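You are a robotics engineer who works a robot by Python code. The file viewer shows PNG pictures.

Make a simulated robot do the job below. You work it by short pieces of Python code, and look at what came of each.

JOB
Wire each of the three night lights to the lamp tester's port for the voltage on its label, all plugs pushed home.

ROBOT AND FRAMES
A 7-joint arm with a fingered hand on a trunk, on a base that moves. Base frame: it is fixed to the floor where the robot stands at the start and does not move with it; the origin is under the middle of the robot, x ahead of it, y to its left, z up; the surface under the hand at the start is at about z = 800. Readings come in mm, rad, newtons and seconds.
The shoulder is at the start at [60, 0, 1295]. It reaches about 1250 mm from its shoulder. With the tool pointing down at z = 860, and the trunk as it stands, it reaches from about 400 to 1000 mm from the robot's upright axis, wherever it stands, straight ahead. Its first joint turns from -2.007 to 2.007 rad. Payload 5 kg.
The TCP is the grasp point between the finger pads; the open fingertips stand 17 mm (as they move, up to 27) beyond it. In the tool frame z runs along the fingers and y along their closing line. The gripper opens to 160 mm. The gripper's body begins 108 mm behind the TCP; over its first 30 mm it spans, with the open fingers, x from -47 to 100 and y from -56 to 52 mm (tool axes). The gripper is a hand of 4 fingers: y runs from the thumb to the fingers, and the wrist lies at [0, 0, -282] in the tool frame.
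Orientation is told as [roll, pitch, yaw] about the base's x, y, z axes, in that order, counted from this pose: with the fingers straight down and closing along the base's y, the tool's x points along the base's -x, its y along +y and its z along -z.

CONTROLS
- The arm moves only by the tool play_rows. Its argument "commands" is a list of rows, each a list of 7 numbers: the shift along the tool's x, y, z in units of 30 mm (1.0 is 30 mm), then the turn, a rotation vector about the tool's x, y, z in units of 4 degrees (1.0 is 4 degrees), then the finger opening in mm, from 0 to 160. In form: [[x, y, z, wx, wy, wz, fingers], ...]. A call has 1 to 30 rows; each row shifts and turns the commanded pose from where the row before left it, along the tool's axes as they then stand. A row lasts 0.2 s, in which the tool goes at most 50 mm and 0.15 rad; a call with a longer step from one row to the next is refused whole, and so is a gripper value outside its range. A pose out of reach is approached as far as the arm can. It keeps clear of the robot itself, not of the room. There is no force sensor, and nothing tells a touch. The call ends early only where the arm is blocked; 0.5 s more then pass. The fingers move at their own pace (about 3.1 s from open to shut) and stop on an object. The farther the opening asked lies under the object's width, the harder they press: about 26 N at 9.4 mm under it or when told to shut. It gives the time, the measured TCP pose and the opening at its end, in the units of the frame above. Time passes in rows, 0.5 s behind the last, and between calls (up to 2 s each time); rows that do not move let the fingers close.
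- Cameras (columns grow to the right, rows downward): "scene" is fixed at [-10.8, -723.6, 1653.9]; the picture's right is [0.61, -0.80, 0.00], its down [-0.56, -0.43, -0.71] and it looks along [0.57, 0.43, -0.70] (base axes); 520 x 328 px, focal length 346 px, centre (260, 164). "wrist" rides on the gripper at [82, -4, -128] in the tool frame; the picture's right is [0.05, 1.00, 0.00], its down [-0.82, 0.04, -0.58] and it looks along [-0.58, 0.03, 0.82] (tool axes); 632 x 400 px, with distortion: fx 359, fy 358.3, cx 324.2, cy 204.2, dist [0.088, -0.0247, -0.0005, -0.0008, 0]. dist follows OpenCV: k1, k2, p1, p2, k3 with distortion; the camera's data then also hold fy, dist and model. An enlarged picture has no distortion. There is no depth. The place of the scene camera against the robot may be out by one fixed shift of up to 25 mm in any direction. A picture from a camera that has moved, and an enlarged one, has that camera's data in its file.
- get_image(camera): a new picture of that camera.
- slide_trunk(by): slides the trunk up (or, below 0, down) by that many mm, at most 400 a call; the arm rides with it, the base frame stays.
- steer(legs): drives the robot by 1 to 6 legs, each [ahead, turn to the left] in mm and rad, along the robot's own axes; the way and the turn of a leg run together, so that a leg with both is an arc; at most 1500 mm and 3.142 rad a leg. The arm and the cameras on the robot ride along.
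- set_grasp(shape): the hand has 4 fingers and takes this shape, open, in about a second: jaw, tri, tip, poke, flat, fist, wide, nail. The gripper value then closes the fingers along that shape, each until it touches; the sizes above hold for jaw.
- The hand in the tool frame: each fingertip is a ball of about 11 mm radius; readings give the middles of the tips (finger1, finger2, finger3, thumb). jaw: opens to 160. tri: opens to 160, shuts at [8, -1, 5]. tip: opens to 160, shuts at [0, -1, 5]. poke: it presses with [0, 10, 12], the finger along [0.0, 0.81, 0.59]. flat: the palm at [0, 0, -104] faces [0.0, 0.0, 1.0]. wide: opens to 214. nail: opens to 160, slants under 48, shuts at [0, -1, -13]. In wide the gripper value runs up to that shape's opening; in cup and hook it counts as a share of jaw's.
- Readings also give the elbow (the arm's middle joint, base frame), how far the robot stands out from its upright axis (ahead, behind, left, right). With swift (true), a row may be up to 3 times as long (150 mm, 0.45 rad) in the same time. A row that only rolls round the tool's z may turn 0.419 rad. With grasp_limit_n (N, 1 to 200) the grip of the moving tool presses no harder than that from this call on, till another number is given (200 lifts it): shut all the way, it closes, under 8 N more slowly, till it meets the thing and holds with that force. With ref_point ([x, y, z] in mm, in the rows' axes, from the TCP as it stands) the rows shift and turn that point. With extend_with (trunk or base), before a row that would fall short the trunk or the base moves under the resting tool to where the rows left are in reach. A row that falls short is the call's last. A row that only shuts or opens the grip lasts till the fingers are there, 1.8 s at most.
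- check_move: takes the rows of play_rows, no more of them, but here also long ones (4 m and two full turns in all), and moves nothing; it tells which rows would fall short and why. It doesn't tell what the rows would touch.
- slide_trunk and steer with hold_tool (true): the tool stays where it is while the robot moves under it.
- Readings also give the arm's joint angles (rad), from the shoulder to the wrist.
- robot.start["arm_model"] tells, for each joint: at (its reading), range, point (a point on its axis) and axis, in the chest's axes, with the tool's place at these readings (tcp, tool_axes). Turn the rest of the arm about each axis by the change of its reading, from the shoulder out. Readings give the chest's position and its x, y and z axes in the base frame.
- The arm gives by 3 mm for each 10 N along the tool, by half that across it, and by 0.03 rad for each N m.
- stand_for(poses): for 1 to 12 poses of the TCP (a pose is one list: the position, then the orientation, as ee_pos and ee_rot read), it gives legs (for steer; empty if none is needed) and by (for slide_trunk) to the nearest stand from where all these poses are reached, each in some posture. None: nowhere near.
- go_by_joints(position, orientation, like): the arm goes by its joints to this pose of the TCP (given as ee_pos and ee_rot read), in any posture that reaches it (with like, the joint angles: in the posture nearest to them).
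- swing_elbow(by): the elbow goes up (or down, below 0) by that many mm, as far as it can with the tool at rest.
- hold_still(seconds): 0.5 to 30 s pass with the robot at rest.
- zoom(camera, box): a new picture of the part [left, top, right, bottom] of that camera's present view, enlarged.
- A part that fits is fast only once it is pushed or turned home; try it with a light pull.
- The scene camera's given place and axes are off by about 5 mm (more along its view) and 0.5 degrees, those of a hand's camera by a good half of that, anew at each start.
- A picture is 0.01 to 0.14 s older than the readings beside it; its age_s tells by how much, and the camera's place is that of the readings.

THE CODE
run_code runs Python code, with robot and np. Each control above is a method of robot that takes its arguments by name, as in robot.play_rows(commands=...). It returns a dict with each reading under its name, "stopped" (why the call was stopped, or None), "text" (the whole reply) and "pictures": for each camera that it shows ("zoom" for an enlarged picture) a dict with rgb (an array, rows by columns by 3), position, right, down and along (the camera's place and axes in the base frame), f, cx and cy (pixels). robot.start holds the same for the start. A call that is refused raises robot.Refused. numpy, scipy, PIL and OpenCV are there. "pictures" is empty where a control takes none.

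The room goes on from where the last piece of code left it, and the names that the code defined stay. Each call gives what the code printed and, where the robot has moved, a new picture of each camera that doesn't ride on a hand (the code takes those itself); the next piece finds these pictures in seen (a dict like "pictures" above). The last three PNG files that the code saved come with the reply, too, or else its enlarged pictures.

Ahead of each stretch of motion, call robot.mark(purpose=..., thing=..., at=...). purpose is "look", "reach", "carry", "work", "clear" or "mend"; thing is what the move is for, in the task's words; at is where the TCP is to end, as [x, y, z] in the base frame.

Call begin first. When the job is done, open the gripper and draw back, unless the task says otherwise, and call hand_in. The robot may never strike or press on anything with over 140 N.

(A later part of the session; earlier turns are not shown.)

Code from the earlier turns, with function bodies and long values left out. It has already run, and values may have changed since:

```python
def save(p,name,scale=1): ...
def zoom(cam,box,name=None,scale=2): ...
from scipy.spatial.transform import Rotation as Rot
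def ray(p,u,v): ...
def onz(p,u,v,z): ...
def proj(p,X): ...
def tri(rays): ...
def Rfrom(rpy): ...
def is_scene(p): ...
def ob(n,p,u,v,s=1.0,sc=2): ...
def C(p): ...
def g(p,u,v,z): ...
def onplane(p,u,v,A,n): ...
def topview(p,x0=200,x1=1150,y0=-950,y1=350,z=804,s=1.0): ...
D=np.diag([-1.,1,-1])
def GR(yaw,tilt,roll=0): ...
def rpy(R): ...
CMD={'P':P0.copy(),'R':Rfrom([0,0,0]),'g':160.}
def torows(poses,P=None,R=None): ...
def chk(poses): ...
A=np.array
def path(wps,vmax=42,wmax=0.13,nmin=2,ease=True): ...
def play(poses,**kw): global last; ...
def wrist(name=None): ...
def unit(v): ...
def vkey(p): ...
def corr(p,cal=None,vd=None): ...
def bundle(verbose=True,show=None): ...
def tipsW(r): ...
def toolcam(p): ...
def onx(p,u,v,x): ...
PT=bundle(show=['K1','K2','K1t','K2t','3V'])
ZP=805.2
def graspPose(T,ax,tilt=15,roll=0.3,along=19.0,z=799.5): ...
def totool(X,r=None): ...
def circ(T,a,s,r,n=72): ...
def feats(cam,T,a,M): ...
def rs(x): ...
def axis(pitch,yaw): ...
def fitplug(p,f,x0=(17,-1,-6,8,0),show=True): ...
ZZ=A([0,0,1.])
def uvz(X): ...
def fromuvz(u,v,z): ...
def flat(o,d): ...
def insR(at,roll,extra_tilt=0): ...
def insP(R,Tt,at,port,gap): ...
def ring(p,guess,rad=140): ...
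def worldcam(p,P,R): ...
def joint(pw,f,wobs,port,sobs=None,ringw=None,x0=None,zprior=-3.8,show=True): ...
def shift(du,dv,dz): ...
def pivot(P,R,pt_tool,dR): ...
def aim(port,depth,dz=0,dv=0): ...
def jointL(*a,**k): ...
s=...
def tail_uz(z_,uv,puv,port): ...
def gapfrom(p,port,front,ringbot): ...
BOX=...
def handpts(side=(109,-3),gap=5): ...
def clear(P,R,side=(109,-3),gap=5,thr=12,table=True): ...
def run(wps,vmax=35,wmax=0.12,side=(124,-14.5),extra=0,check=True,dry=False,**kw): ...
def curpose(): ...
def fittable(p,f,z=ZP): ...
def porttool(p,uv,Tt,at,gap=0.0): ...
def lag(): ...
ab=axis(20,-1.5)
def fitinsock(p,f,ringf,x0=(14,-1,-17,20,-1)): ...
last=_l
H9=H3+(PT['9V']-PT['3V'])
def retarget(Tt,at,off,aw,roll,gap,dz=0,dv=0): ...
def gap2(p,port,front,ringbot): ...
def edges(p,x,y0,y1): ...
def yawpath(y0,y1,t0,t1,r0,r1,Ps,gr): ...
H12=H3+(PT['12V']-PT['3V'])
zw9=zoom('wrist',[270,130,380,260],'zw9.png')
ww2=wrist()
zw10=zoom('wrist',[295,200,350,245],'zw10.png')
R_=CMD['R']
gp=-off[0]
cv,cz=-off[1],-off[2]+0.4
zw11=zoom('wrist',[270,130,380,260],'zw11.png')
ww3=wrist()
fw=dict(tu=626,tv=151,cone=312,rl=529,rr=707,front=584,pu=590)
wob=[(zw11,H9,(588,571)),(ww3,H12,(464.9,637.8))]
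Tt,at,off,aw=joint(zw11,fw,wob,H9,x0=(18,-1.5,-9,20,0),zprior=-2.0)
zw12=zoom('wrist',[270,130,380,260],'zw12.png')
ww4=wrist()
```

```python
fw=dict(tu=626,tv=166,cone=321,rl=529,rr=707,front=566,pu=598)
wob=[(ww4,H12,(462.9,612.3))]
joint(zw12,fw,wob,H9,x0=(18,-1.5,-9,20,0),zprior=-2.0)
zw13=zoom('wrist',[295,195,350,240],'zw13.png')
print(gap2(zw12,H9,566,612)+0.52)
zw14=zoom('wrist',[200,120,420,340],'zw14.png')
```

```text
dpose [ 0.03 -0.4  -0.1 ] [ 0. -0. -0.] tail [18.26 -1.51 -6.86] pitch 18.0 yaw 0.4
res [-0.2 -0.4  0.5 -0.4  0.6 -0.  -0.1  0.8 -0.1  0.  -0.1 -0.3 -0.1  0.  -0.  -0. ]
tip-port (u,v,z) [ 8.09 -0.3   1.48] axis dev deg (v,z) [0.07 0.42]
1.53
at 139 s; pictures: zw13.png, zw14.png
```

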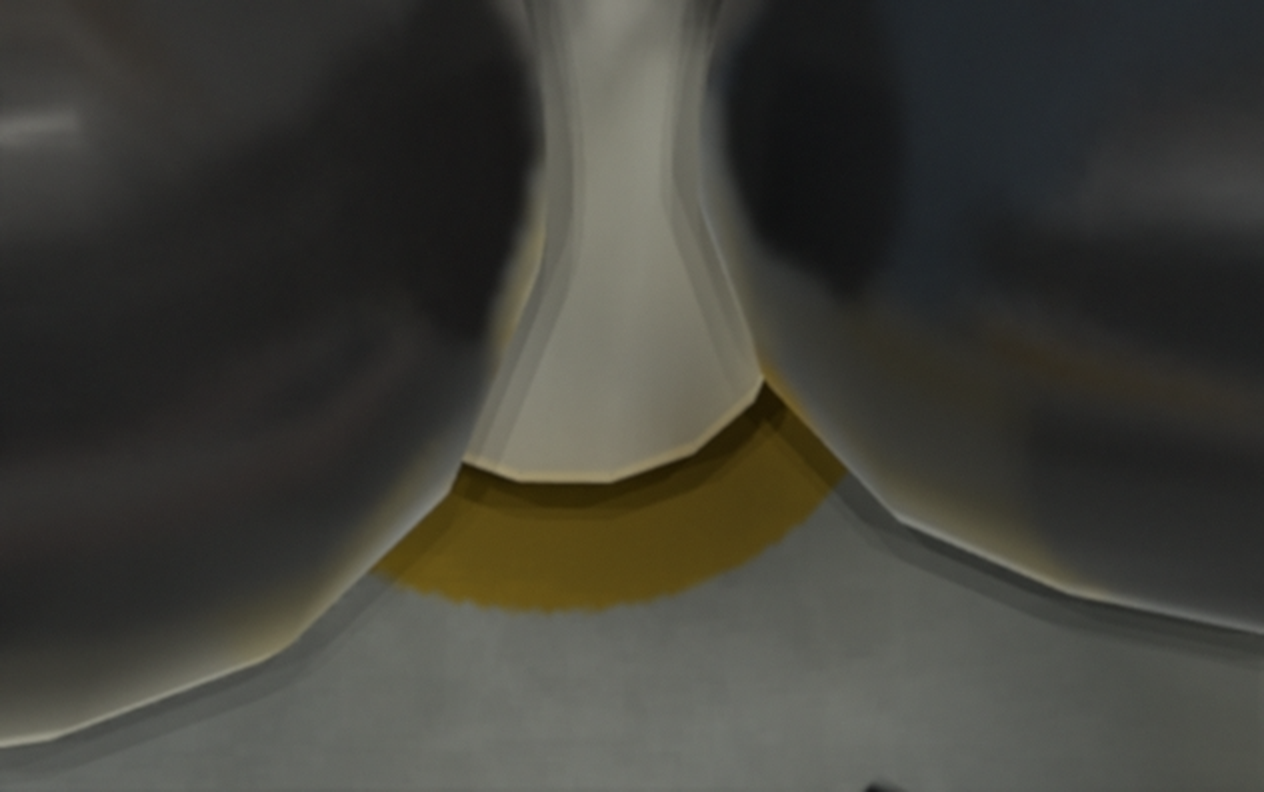

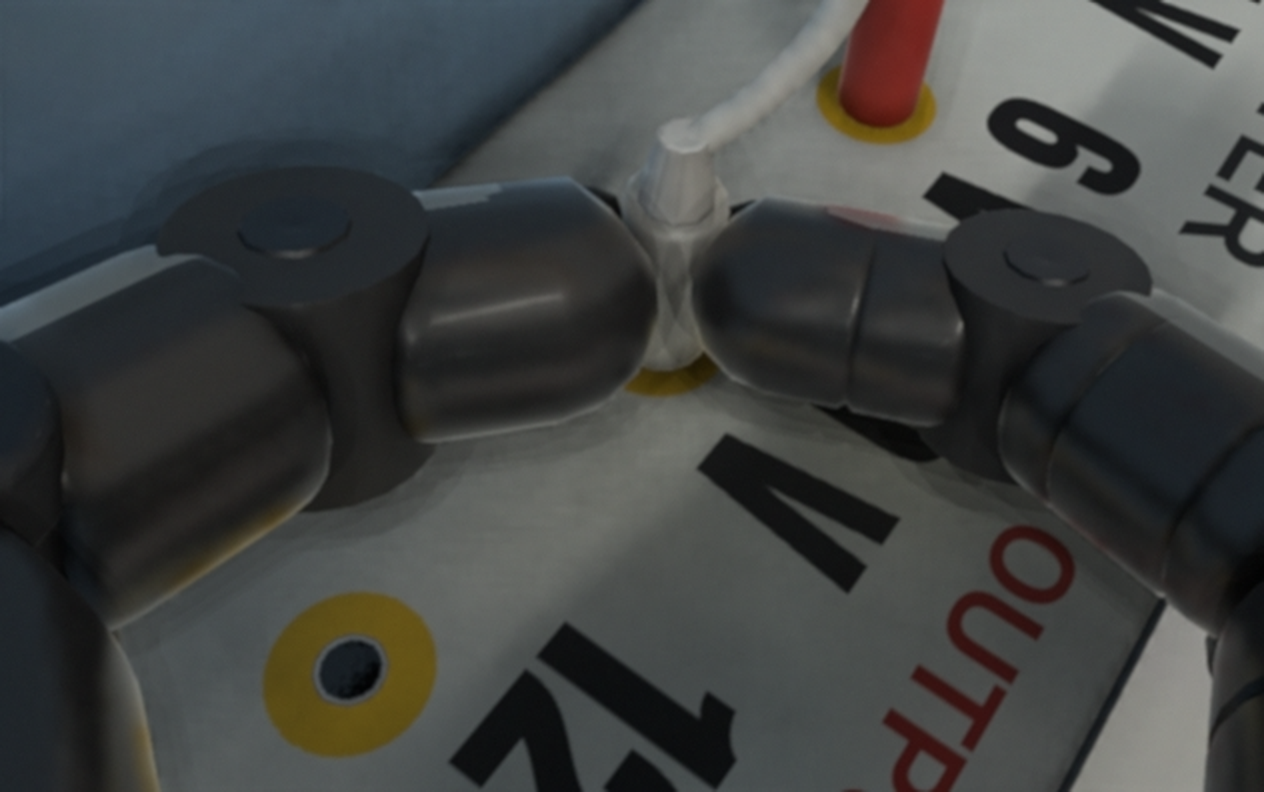

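```python
import inspect
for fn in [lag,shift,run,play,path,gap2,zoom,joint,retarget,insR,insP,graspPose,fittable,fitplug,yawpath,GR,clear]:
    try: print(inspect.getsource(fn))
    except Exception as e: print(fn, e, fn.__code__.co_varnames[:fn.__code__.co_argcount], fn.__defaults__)
print(CMD, last['ee_pos'] if 'ee_pos' in last else last.keys())
print(lag())
```

```text
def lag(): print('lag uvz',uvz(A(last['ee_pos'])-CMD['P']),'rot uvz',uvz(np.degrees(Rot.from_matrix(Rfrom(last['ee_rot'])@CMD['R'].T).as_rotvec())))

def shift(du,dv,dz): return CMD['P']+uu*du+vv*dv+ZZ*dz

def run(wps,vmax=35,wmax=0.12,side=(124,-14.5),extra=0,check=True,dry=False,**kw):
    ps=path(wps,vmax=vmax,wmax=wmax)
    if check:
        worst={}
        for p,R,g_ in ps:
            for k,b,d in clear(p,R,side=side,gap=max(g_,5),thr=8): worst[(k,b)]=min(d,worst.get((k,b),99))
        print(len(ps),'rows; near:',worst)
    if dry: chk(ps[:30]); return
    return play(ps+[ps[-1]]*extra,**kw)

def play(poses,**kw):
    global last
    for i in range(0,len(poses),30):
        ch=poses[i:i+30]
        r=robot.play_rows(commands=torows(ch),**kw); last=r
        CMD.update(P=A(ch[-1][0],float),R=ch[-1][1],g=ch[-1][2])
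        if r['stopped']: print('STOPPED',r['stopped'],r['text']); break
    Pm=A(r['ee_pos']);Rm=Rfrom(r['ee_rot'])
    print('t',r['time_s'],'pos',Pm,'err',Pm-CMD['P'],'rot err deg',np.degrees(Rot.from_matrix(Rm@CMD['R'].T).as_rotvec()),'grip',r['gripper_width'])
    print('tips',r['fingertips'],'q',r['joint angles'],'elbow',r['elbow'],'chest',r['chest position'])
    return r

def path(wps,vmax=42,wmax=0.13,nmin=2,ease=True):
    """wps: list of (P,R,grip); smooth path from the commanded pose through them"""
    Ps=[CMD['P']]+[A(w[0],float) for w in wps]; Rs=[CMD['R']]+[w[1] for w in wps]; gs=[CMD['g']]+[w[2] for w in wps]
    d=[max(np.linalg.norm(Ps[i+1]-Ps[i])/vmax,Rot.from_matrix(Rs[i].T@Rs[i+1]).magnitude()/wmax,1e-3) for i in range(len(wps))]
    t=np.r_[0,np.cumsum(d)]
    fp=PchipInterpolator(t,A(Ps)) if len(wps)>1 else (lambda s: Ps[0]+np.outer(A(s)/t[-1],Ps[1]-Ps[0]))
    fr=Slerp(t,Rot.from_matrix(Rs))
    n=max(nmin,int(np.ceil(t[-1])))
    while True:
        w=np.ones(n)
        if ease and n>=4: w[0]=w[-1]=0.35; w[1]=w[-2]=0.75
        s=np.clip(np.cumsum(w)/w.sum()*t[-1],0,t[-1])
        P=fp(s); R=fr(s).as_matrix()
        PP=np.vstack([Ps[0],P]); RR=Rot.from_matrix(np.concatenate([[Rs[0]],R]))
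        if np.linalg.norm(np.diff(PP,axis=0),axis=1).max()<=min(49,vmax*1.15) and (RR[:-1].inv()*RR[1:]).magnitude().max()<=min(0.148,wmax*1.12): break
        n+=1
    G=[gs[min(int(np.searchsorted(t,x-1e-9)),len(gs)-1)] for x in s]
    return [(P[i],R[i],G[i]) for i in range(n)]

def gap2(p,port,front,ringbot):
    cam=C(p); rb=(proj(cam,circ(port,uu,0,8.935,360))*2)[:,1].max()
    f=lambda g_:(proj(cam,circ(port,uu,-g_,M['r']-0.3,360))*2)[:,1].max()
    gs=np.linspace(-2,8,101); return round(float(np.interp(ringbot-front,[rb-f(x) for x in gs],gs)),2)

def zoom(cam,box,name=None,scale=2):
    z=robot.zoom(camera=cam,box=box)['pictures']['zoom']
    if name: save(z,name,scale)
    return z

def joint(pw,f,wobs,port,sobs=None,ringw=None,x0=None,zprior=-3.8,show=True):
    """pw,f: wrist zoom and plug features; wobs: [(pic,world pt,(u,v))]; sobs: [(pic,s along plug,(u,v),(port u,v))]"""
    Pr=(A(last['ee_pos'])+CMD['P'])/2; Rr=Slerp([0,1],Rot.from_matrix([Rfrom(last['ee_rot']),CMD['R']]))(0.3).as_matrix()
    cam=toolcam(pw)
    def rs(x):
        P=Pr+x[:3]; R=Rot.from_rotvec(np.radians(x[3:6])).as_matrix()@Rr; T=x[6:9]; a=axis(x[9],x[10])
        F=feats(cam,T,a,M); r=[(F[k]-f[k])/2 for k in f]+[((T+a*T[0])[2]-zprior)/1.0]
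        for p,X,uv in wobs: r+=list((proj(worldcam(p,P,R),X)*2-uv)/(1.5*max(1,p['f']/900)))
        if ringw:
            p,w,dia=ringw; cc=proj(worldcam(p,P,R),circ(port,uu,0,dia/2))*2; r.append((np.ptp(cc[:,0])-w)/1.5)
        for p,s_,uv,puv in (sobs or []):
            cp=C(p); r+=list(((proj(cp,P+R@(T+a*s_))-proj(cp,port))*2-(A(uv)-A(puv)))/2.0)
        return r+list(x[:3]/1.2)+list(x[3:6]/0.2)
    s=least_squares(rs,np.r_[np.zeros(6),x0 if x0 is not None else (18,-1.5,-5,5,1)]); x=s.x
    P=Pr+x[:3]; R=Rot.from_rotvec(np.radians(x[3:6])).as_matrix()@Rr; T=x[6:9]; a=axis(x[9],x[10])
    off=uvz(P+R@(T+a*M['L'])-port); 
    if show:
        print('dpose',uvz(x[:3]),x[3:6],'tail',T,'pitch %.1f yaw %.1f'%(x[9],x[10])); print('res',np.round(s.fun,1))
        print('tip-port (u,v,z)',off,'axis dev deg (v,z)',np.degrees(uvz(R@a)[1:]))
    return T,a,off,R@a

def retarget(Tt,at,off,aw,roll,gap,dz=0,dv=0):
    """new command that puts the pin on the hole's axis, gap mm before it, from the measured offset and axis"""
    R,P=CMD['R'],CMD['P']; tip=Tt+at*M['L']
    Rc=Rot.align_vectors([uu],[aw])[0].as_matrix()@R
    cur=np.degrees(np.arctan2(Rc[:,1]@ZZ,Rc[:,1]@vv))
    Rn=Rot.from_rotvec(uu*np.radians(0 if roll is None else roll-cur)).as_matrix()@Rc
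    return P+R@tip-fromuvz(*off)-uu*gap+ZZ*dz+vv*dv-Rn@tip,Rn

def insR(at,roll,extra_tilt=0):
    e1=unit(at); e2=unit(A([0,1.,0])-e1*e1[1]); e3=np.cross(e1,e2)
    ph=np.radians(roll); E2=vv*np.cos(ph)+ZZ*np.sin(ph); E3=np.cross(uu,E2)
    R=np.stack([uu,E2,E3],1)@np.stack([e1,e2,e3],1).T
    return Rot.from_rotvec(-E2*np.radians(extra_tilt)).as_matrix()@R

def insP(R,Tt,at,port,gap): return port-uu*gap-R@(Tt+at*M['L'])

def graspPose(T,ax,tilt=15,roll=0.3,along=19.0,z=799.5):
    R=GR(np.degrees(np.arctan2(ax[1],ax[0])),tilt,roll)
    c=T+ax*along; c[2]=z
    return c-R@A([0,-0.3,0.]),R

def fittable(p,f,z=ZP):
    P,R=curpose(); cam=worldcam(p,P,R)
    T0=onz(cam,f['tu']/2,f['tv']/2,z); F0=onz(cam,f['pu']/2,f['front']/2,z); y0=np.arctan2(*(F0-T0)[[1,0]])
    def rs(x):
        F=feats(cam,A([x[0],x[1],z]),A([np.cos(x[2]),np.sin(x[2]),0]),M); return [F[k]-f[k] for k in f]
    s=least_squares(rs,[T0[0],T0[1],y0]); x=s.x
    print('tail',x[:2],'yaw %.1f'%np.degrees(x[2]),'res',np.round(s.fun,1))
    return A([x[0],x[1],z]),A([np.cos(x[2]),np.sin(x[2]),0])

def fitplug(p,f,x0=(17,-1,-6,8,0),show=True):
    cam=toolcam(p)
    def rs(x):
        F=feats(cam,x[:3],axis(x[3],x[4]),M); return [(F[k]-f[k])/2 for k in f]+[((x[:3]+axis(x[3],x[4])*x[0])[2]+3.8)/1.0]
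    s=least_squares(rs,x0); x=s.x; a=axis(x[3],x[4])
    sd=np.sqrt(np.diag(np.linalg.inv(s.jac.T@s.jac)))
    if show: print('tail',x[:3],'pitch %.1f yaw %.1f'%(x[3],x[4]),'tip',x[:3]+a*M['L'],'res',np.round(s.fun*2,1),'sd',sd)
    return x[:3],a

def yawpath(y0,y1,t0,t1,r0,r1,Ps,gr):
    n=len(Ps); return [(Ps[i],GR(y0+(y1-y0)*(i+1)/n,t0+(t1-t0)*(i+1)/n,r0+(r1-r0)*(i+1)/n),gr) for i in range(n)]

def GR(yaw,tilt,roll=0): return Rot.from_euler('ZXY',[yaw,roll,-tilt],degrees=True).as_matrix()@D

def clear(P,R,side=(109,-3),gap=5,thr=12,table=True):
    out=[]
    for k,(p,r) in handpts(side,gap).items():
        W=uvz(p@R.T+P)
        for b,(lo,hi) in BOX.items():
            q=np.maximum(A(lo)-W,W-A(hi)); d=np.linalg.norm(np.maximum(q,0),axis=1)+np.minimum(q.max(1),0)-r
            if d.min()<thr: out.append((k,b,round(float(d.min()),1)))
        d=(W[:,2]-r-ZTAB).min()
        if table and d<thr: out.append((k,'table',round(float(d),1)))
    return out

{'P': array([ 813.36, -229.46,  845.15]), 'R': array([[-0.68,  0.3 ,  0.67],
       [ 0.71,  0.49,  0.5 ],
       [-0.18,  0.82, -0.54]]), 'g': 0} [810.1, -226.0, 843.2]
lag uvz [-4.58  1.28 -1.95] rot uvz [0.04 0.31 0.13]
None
at 139 s; pictures: none, as the robot has not moved
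```

```python
z1=zoom('wrist',[295,195,350,240],'a1')
z2=zoom('wrist',[270,130,380,260],'a2')
s=robot.get_image(camera='scene')['pictures']['scene']; save(s,'a3',2)
print(last['fingertips'], last['gripper_width'])
print(uvz(CMD['P']), uvz(H9))
```

```text
Traceback (most recent call last):
  File "code100", line 1, in <module>
    z1=zoom('wrist',[295,195,350,240],'a1')
  File "code2", line 4, in zoom
    if name: save(z,name,scale)
             ~~~~^^^^^^^^^^^^^^
  File "code1", line 8, in save
    im.save(name)
    ~~~~~~~^^^^^^
ValueError: unknown file extension:
at 139 s; pictures: 283_zoom.png
```

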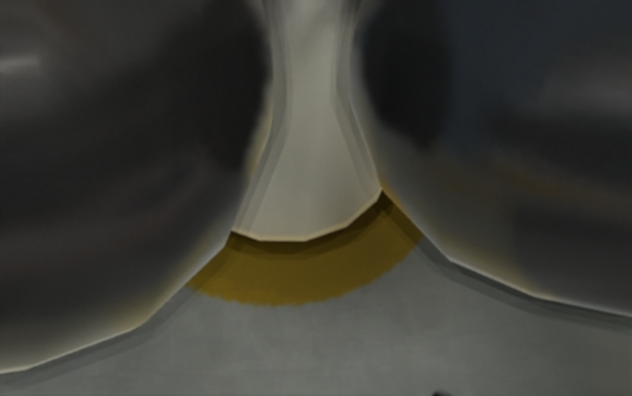

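```python
z1=zoom('wrist',[295,195,350,240],'a1.png')
z2=zoom('wrist',[270,130,380,260],'a2.png')
s=robot.get_image(camera='scene')['pictures']['scene']; save(s,'a3.png',2)
print(last['fingertips'], last['gripper_width'])
print(uvz(CMD['P']), uvz(H9))
```

```text
[[29.2, 94.4, 4.9], [0.5, 10.5, -11.1], [-30.8, 94.3, 4.1], [-0.2, -14.4, -13.8]] 0.5
[815.   223.59 845.15] [830.81 222.68 842.16]
at 139 s; pictures: a1.png, a2.png, a3.png
```

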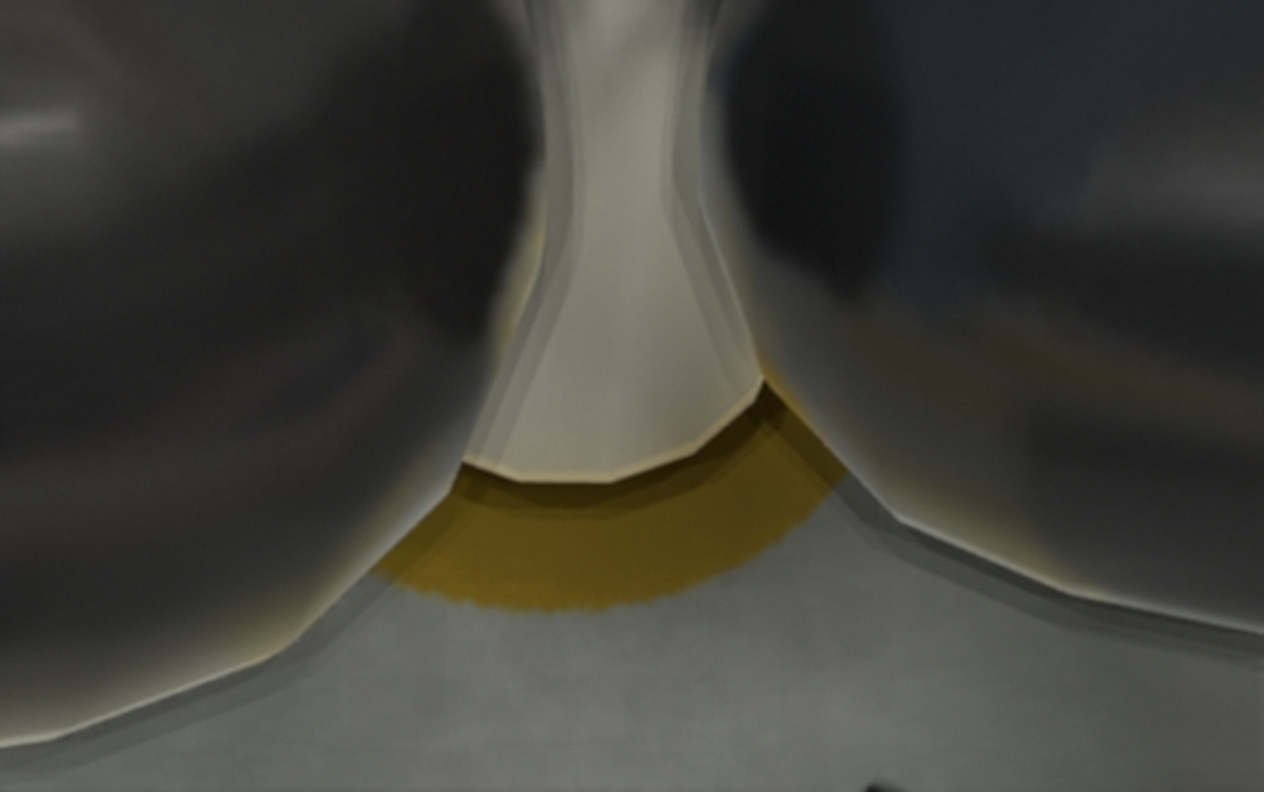

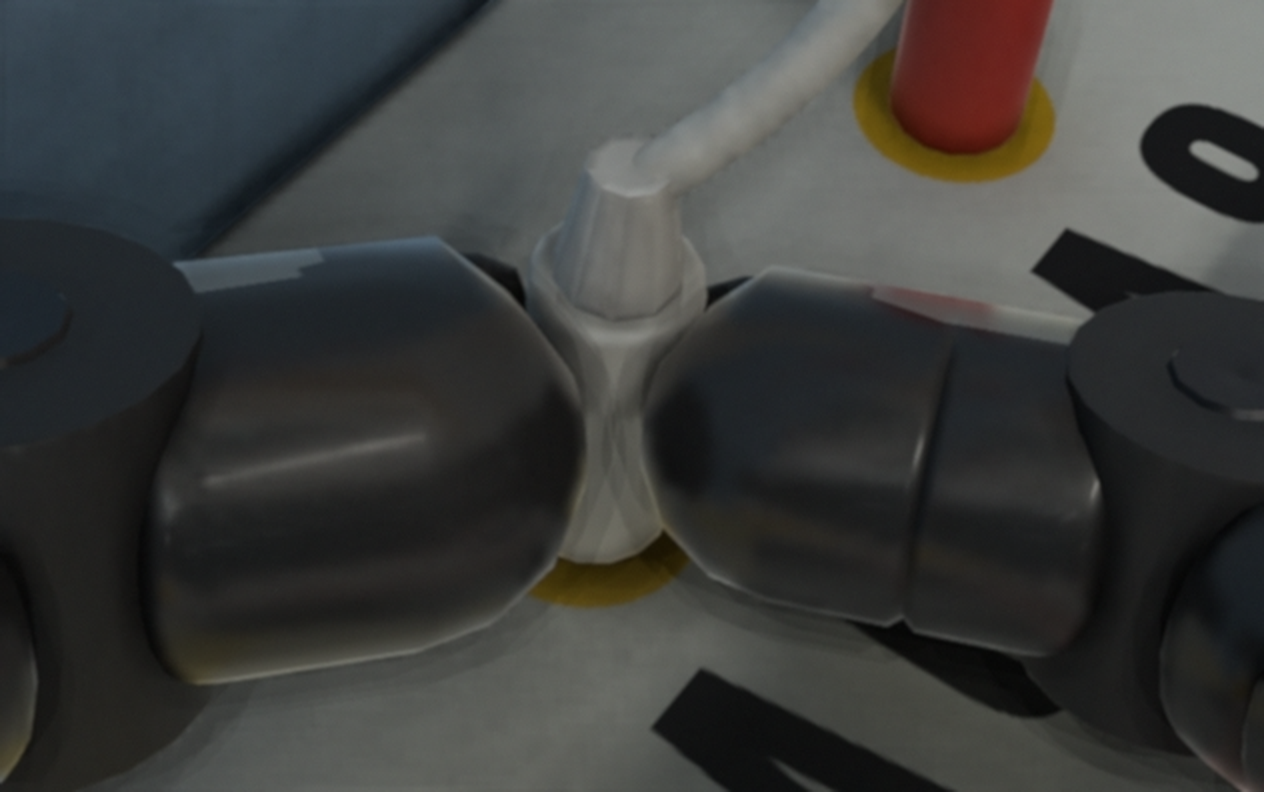

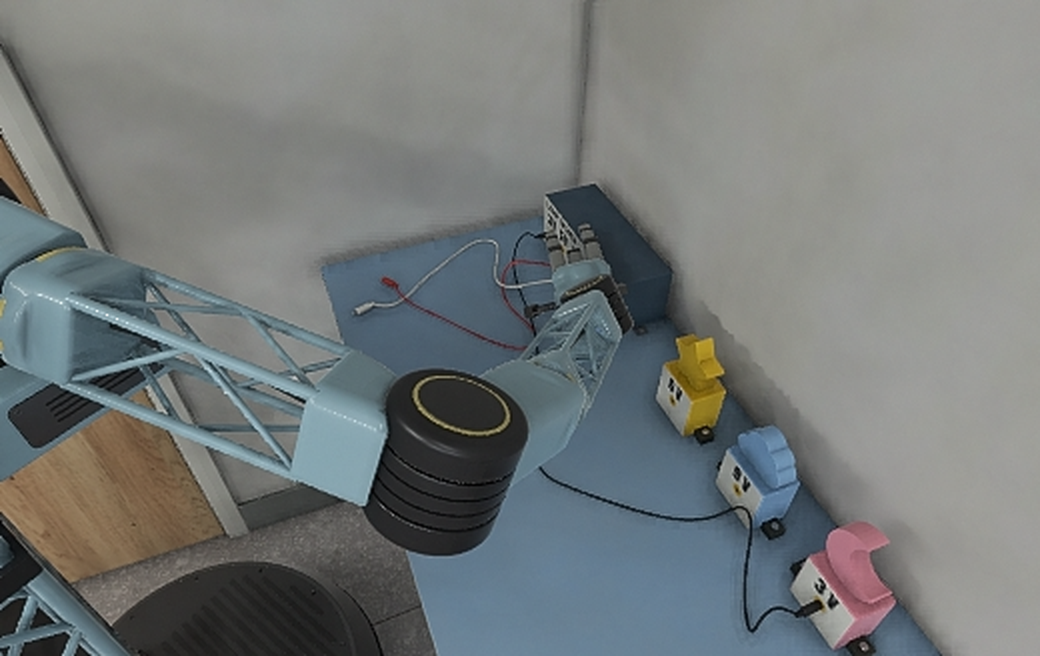

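```python
robot.mark(purpose='work',thing='white plug, tester 9 V port',at=list(map(float,shift(2,0,0.3))))
R_=CMD['R']
play([(shift(1,0,0.15),R_,0),(shift(2,0,0.3),R_,0)],grasp_limit_n=200); lag()
z1=zoom('wrist',[295,195,350,240],'a1.png')
z2=zoom('wrist',[270,130,380,260],'a2.png')
```

```text
t 139.3 pos [ 811.8 -227.6  843.8] err [-3.27  2.89 -1.65] rot err deg [0.19 0.24 0.13] grip 0.4
tips [[29.2, 94.4, 4.9], [0.5, 10.5, -11.1], [-30.8, 94.3, 4.1], [-0.2, -14.4, -13.8]] q [1.333, 1.754, 1.157, 1.578, -0.812, 0.332, -1.33] elbow [212.8, -464.9, 1183.9] chest [-1.2, 0.3, 1293.3]
lag uvz [-4.3   0.79 -1.65] rot uvz [0.04 0.31 0.13]
at 139 s; pictures: scene, a1.png, a2.png
```

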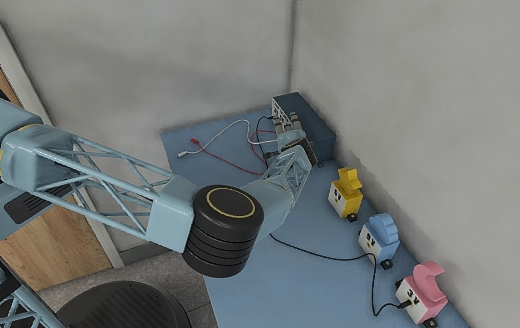

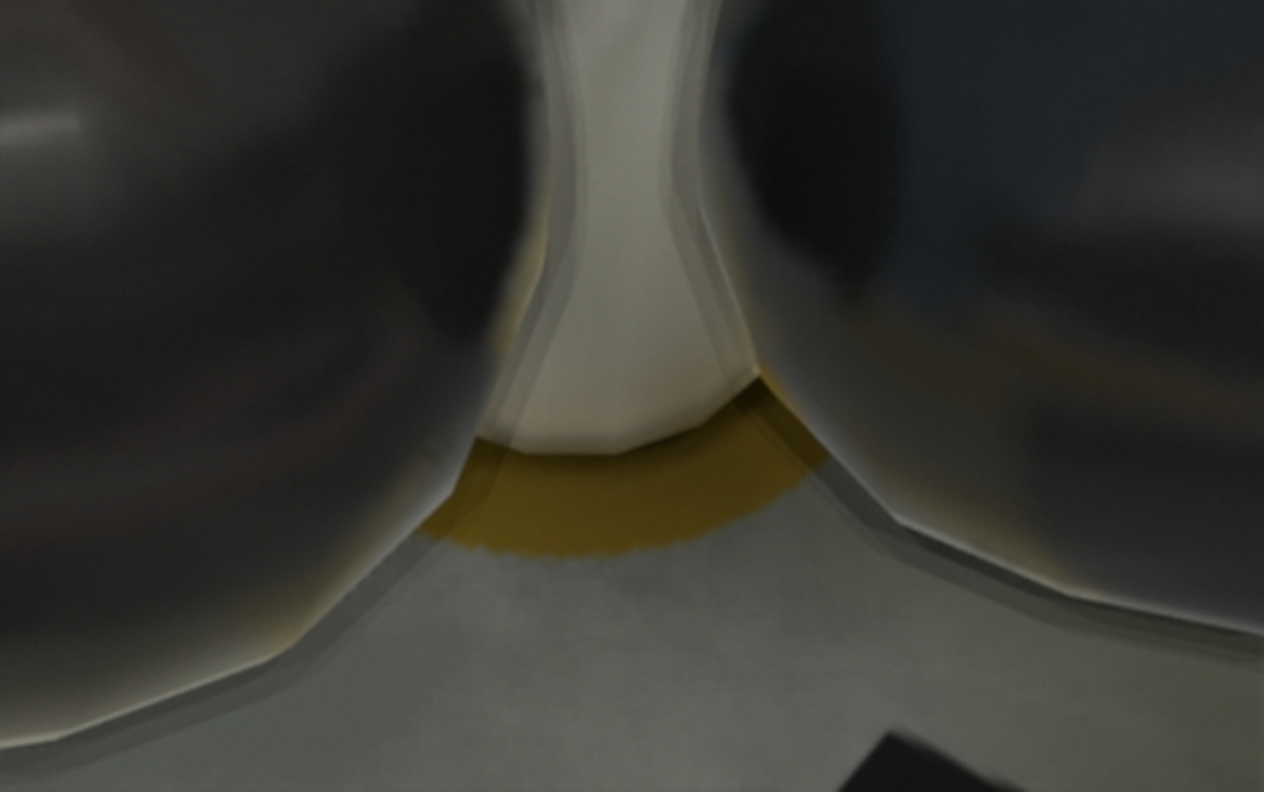

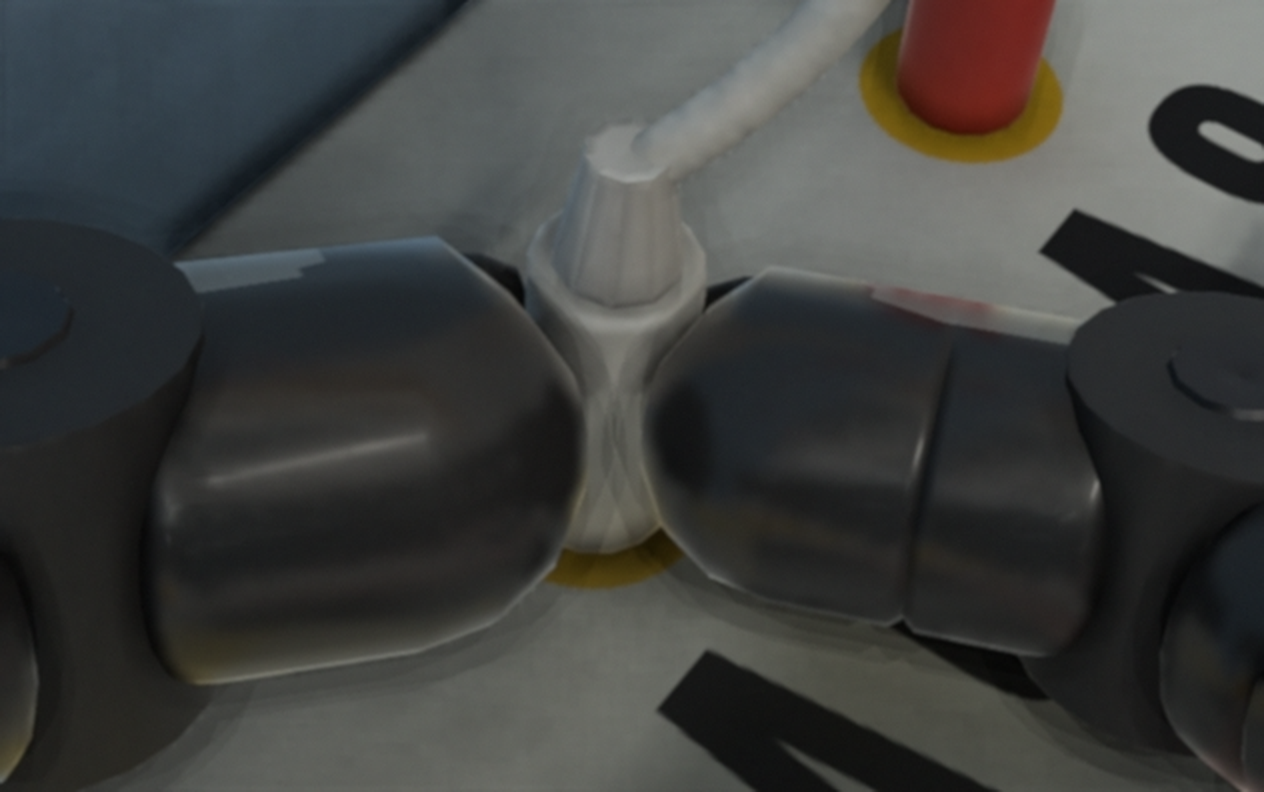

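```python
print(gap2(z1,H9,455,558))
robot.mark(purpose='work',thing='white plug, light pull check',at=list(map(float,shift(-5.3,0.7,-1.2))))
play([(shift(-2.6,0.35,-0.6),R_,0),(shift(-5.3,0.7,-1.2),R_,0)]); lag()
z1=zoom('wrist',[295,195,350,240],'a1.png')
z2=zoom('wrist',[270,130,380,260],'a2.png')
```

```text
-0.44
t 140.2 pos [ 811.7 -227.5  843.7] err [ 0.8  -0.34 -0.55] rot err deg [ 0.1  -0.08 -0.07] grip 0.1
tips [[30.1, 94.3, 5.2], [0.5, 10.5, -11.1], [-30.4, 94.3, 5.2], [-0.2, -14.4, -13.8]] q [1.335, 1.751, 1.152, 1.585, -0.813, 0.319, -1.326] elbow [213.0, -467.5, 1187.2] chest [0.4, -1.3, 1295.1]
lag uvz [ 0.86  0.12 -0.55] rot uvz [ 0.13 -0.01 -0.07]
at 140 s; pictures: scene, a1.png, a2.png
```

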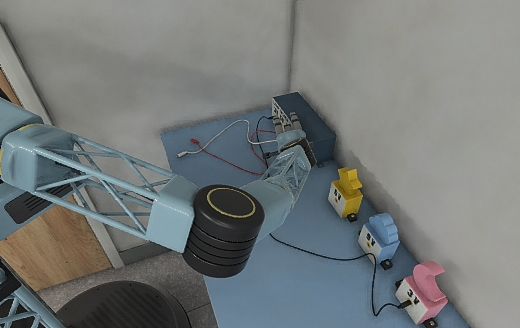

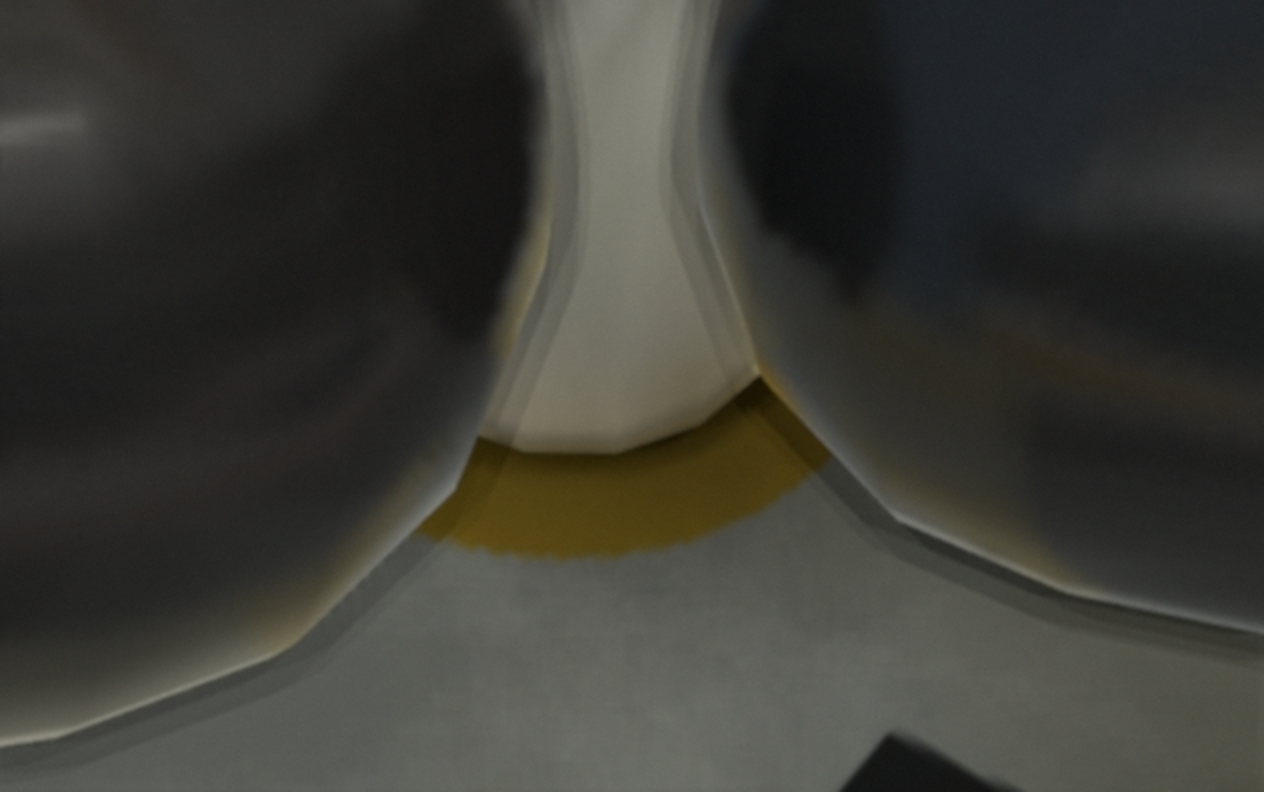

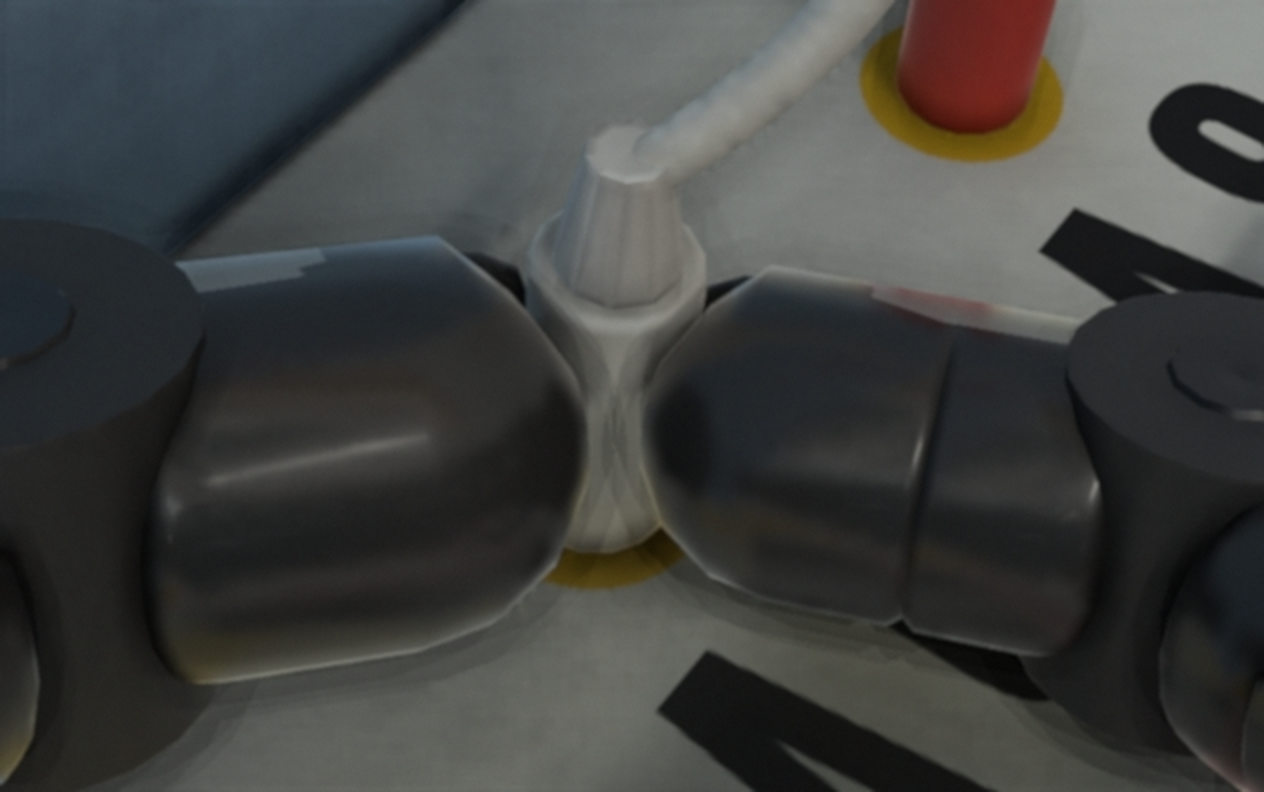

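```python
print(BOX)
zs=zoom('scene',[165,120,225,165],'a1.png')
zs2=zoom('scene',[160,95,320,195],'a2.png')
```

```text
{'tester': ([830, 131.6, 799.3], [940, 427.4, 907.4]), 'wall': ([300, 530, 0], [960, 600, 2000]), 'back': ([953, -900, 0], [1000, 600, 2000]), 'yellow': ([830.5, -110, 799.3], [890, -30, 881.7]), 'yellow_orn': ([848.5, -113, 881], [877, -26, 960]), 'blue': ([830.5, -280, 799.3], [890, -200, 881.7]), 'blue_orn': ([848.5, -283, 881], [877, -196, 935]), 'pink': ([830.5, -450.3, 799.3], [890, -370.3, 881.7]), 'pink_orn': ([848.5, -453.3, 881], [877, -366.3, 960]), 'redplug': ([790, 272, 834], [830, 286, 848])}
at 140 s; pictures: a1.png, a2.png
```

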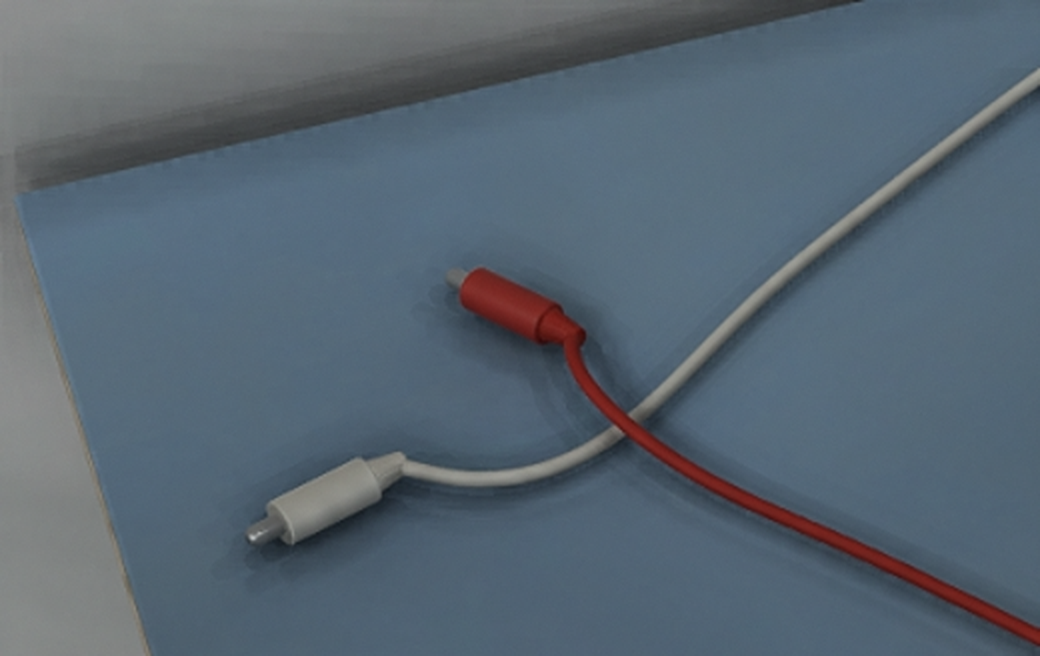

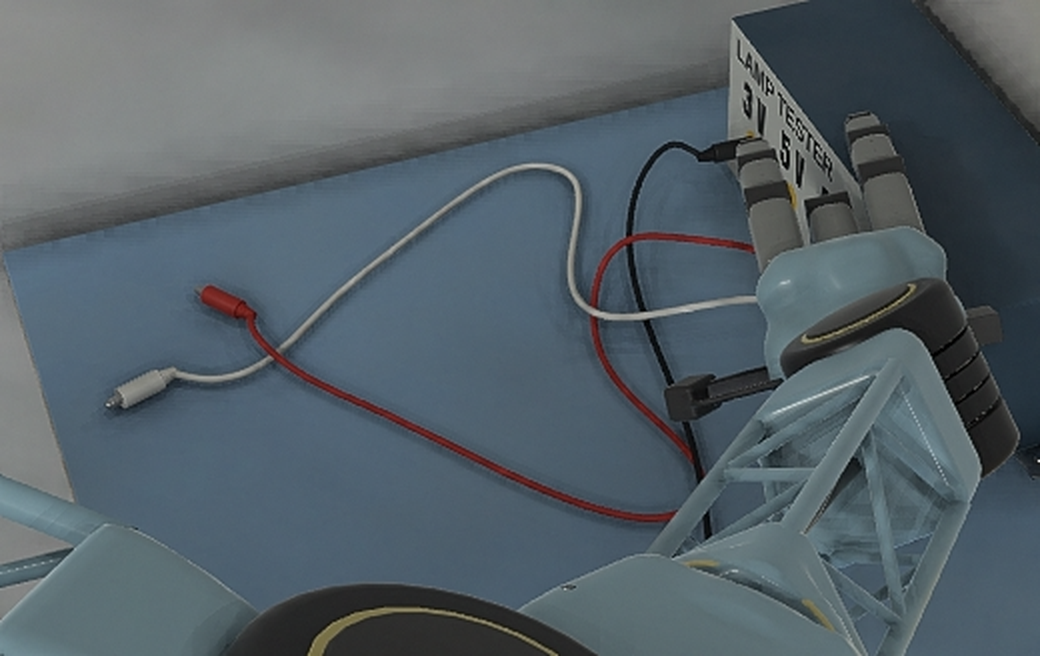

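```python
def pl(z,t,p,zz=ZP):
    T=g(z,*t,zz); Pn=g(z,*p,zz); ax=unit(Pn-T); print('tail',T,'uvz',uvz(T),'len',np.linalg.norm(Pn-T).round(1),'yaw',np.degrees(np.arctan2(ax[1],ax[0])).round(1)); return T,ax
TR2,aR2=pl(zs,(578,336),(449,274))
TWA,aWA=pl(zs,(400,463),(250,540))
Pg,Rg=graspPose(TR2,aR2,tilt=32,roll=5.5,along=21.2,z=800)
print(Pg,uvz(Pg),clear(Pg,Rg,side=(124,-14.5),gap=17,thr=25))
print('cur euler ZXY',Rot.from_matrix(CMD['R']@D.T).as_euler('ZXY',degrees=True), ab)
print(robot.start['arm_model'])
```

```text
tail [642.17  67.35 805.2 ] uvz [515.11 389.33 805.2 ] len 44.6 yaw 93.2
tail [579.71  68.35 805.2 ] uvz [461.11 357.93 805.2 ] len 43.5 yaw 168.2
[640.7   88.5  800.03] [502.93 406.69 800.03] [('f1', 'table', -2.5), ('f2', 'table', 2.1), ('th', 'table', -2.5)]
cur euler ZXY [-30.96  55.   -18.54] [-0.94 -0.03  0.34]
{'at': [0.47403, 0.44698, 0.33493, 1.9134, -0.1953, 0.81228, -1.6057], 'range': [[-1.95477, 1.95477], [-0.31416, 2.70526], [-2.56563, 2.56563], [0.03491, 2.56563], [-2.86234, 2.86234], [-2.00713, 2.00713], [-3.00197, 3.00197]], 'point': [[59.9, 0.0, -99.9], [59.9, 0.0, 0.1], [117.5, -29.6, 135.1], [291.1, -102.7, 432.6], [426.9, -115.7, 362.0], [654.4, -123.4, 146.6], [654.4, -123.3, 76.6]], 'axis': [[0.0001, 0.0, -1.0], [0.4565, 0.8897, 0.0], [0.3845, -0.1973, 0.9018], [0.1675, 0.9756, 0.1421], [0.7258, -0.0245, -0.6874], [0.0349, 0.9994, 0.0012], [0.0006, 0.0012, -1.0]], 'slides': [False, False, False, False, False, False, False], 'tcp': [654.5, -123.1, -135.1], 'tool_axes': [[-1.0, 0.0, -0.0006], [0.0, 1.0, 0.0012], [0.0006, 0.0012, -1.0]]}
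at 140 s; pictures: none, as the robot has not moved
```

```python
for sd in [(124,-14.5),(112,-5),(100,2),(94,5)]:
    f1=Pg+Rg@A([30,*sd]); d=f1-TWA; print(sd,f1,uvz(f1),'along WA',(d@aWA).round(1),'across',np.cross(aWA,d)[2].round(1))
P0=CMD['P'].copy(); R0=CMD['R'].copy()
Ph=Pg+ZZ*28
wp=[(P0-R0[:,2]*22,R0,12),(fromuvz(740,205,905),GR(-22,22,28),17),(fromuvz(660,255,915),GR(15,27,12),17),(fromuvz(565,335,895),GR(62,31,6),17),(Ph+ZZ*22+aR2*-8,GR(88,32,5.5),17),(Ph,Rg,17)]
run(wp,vmax=38,dry=True)
```

```text
(124, -14.5) [518.95  48.59 808.33] [419.28 309.63 808.33] along WA 55.5 across 31.7
(112, -5) [529.82  54.23 799.16] [425.68 320.08 799.16] along WA 46.0 across 24.0
(100, 2) [540.98  58.56 792.1 ] [432.99 329.55 792.1 ] along WA 35.9 across 17.5
(94, 5) [546.61  60.47 788.99] [436.83 334.09 788.99] along WA 30.8 across 14.5
22 rows; near: {}
every row is in reach
fingertips at the last pose, as now bent (base frame): [[547.0, 61.0, 818.0], [631.0, 83.0, 839.0], [547.0, 112.0, 849.0], [657.0, 83.0, 839.0]]
at 140 s; pictures: scene
```

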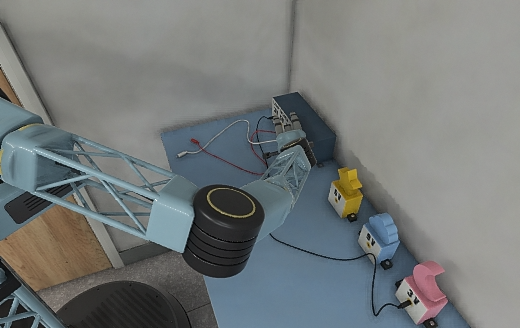

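```python
robot.mark(purpose='clear',thing='white plug in tester 9 V port',at=list(map(float,wp[0][0])))
play([(P0,R0,12)],grasp_limit_n=6)
ps=path(wp,vmax=38,wmax=0.12)
k=next(i for i,p in enumerate(ps) if np.linalg.norm(p[0]-P0)>60)
print(k,[np.round(uvz(p[0])) for p in ps[:k+1]])
robot.mark(purpose='reach',thing='free red plug',at=list(map(float,Pg)))
play(ps)
zp=zoom('wrist',[255,140,395,300],'a1.png')
w=wrist('a2.png')
```

```text
t 141.7 pos [ 811.9 -225.9  844.2] err [ 1.    1.26 -0.05] rot err deg [0.19 0.   0.11] grip 12.1
tips [[30.7, 122.2, -11.1], [-0.3, 16.7, -10.5], [-29.5, 121.1, -11.5], [0.1, -19.1, -14.4]] q [1.335, 1.751, 1.152, 1.588, -0.813, 0.319, -1.326] elbow [212.2, -463.3, 1186.6] chest [0.1, -1.1, 1295.1]
3 [array([808., 211., 852.]), array([795., 202., 866.]), array([777., 199., 882.]), array([759., 201., 896.])]
t 146.8 pos [640.2  89.4 826.8] err [-0.5   0.9  -1.23] rot err deg [ 0.25  0.38 -0.06] grip 15.2
tips [[29.5, 124.6, -15.4], [0.7, 19.6, -10.2], [-30.0, 125.5, -15.0], [-0.1, -22.2, -13.6]] q [0.922, 1.602, 1.131, 1.826, -1.147, 0.838, -2.548] elbow [394.8, -372.4, 1256.5] chest [0.7, 0.2, 1291.2]
at 147 s; pictures: scene, a1.png, a2.png
```

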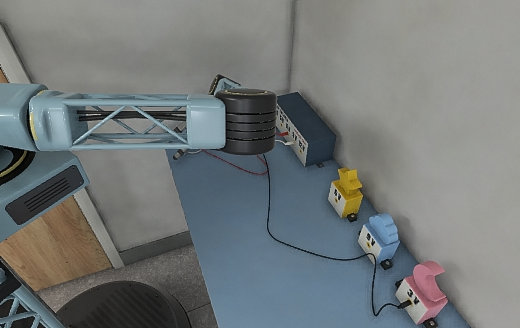

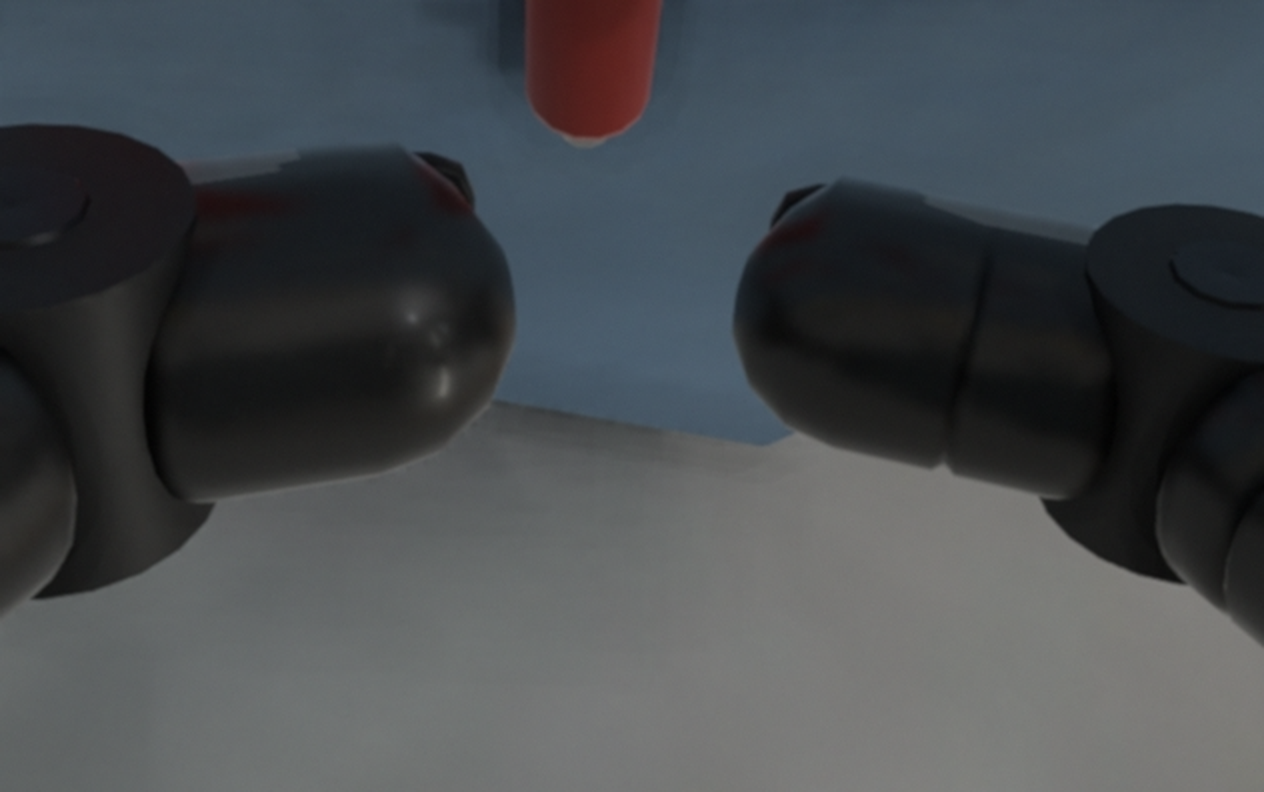

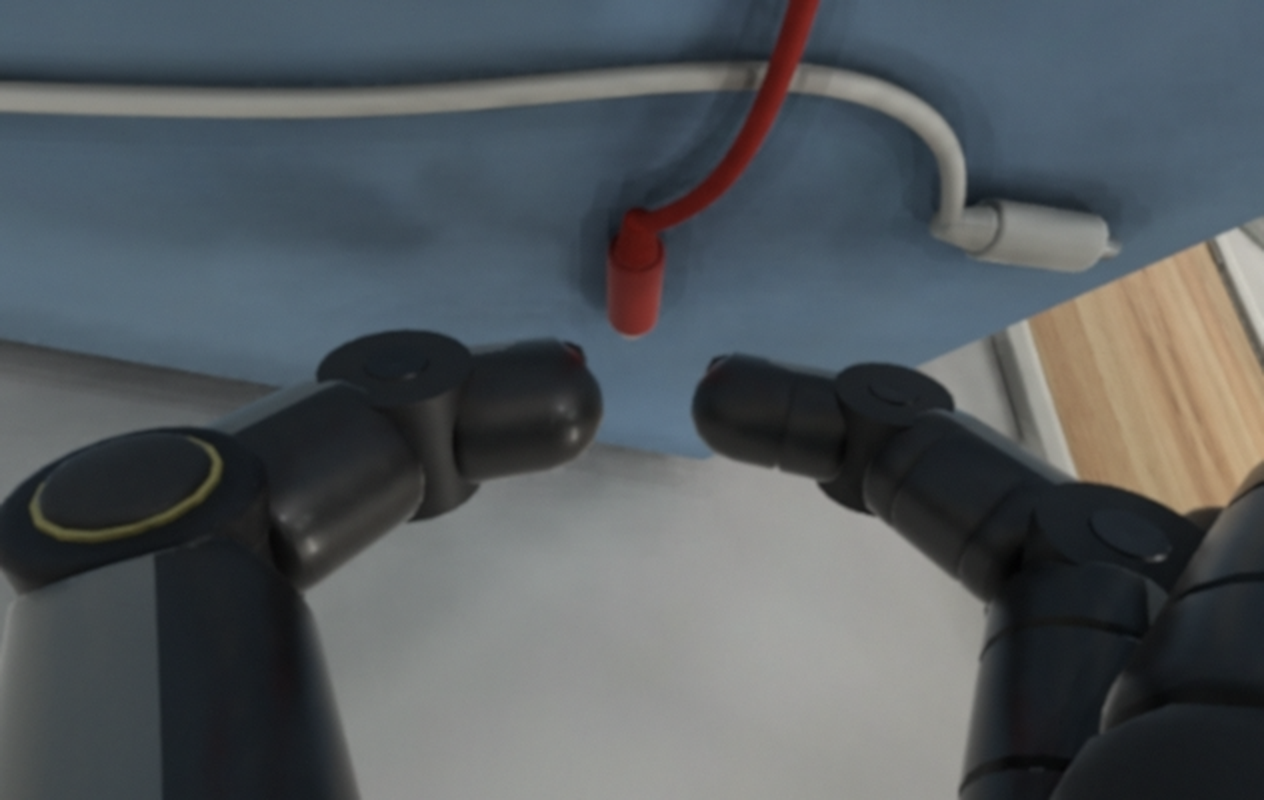

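```python
zp=zoom('wrist',[260,95,380,175],'a1.png')
zt=zoom('scene',[262,100,322,160],'a2.png')
```

```text
at 147 s; pictures: a1.png, a2.png
```

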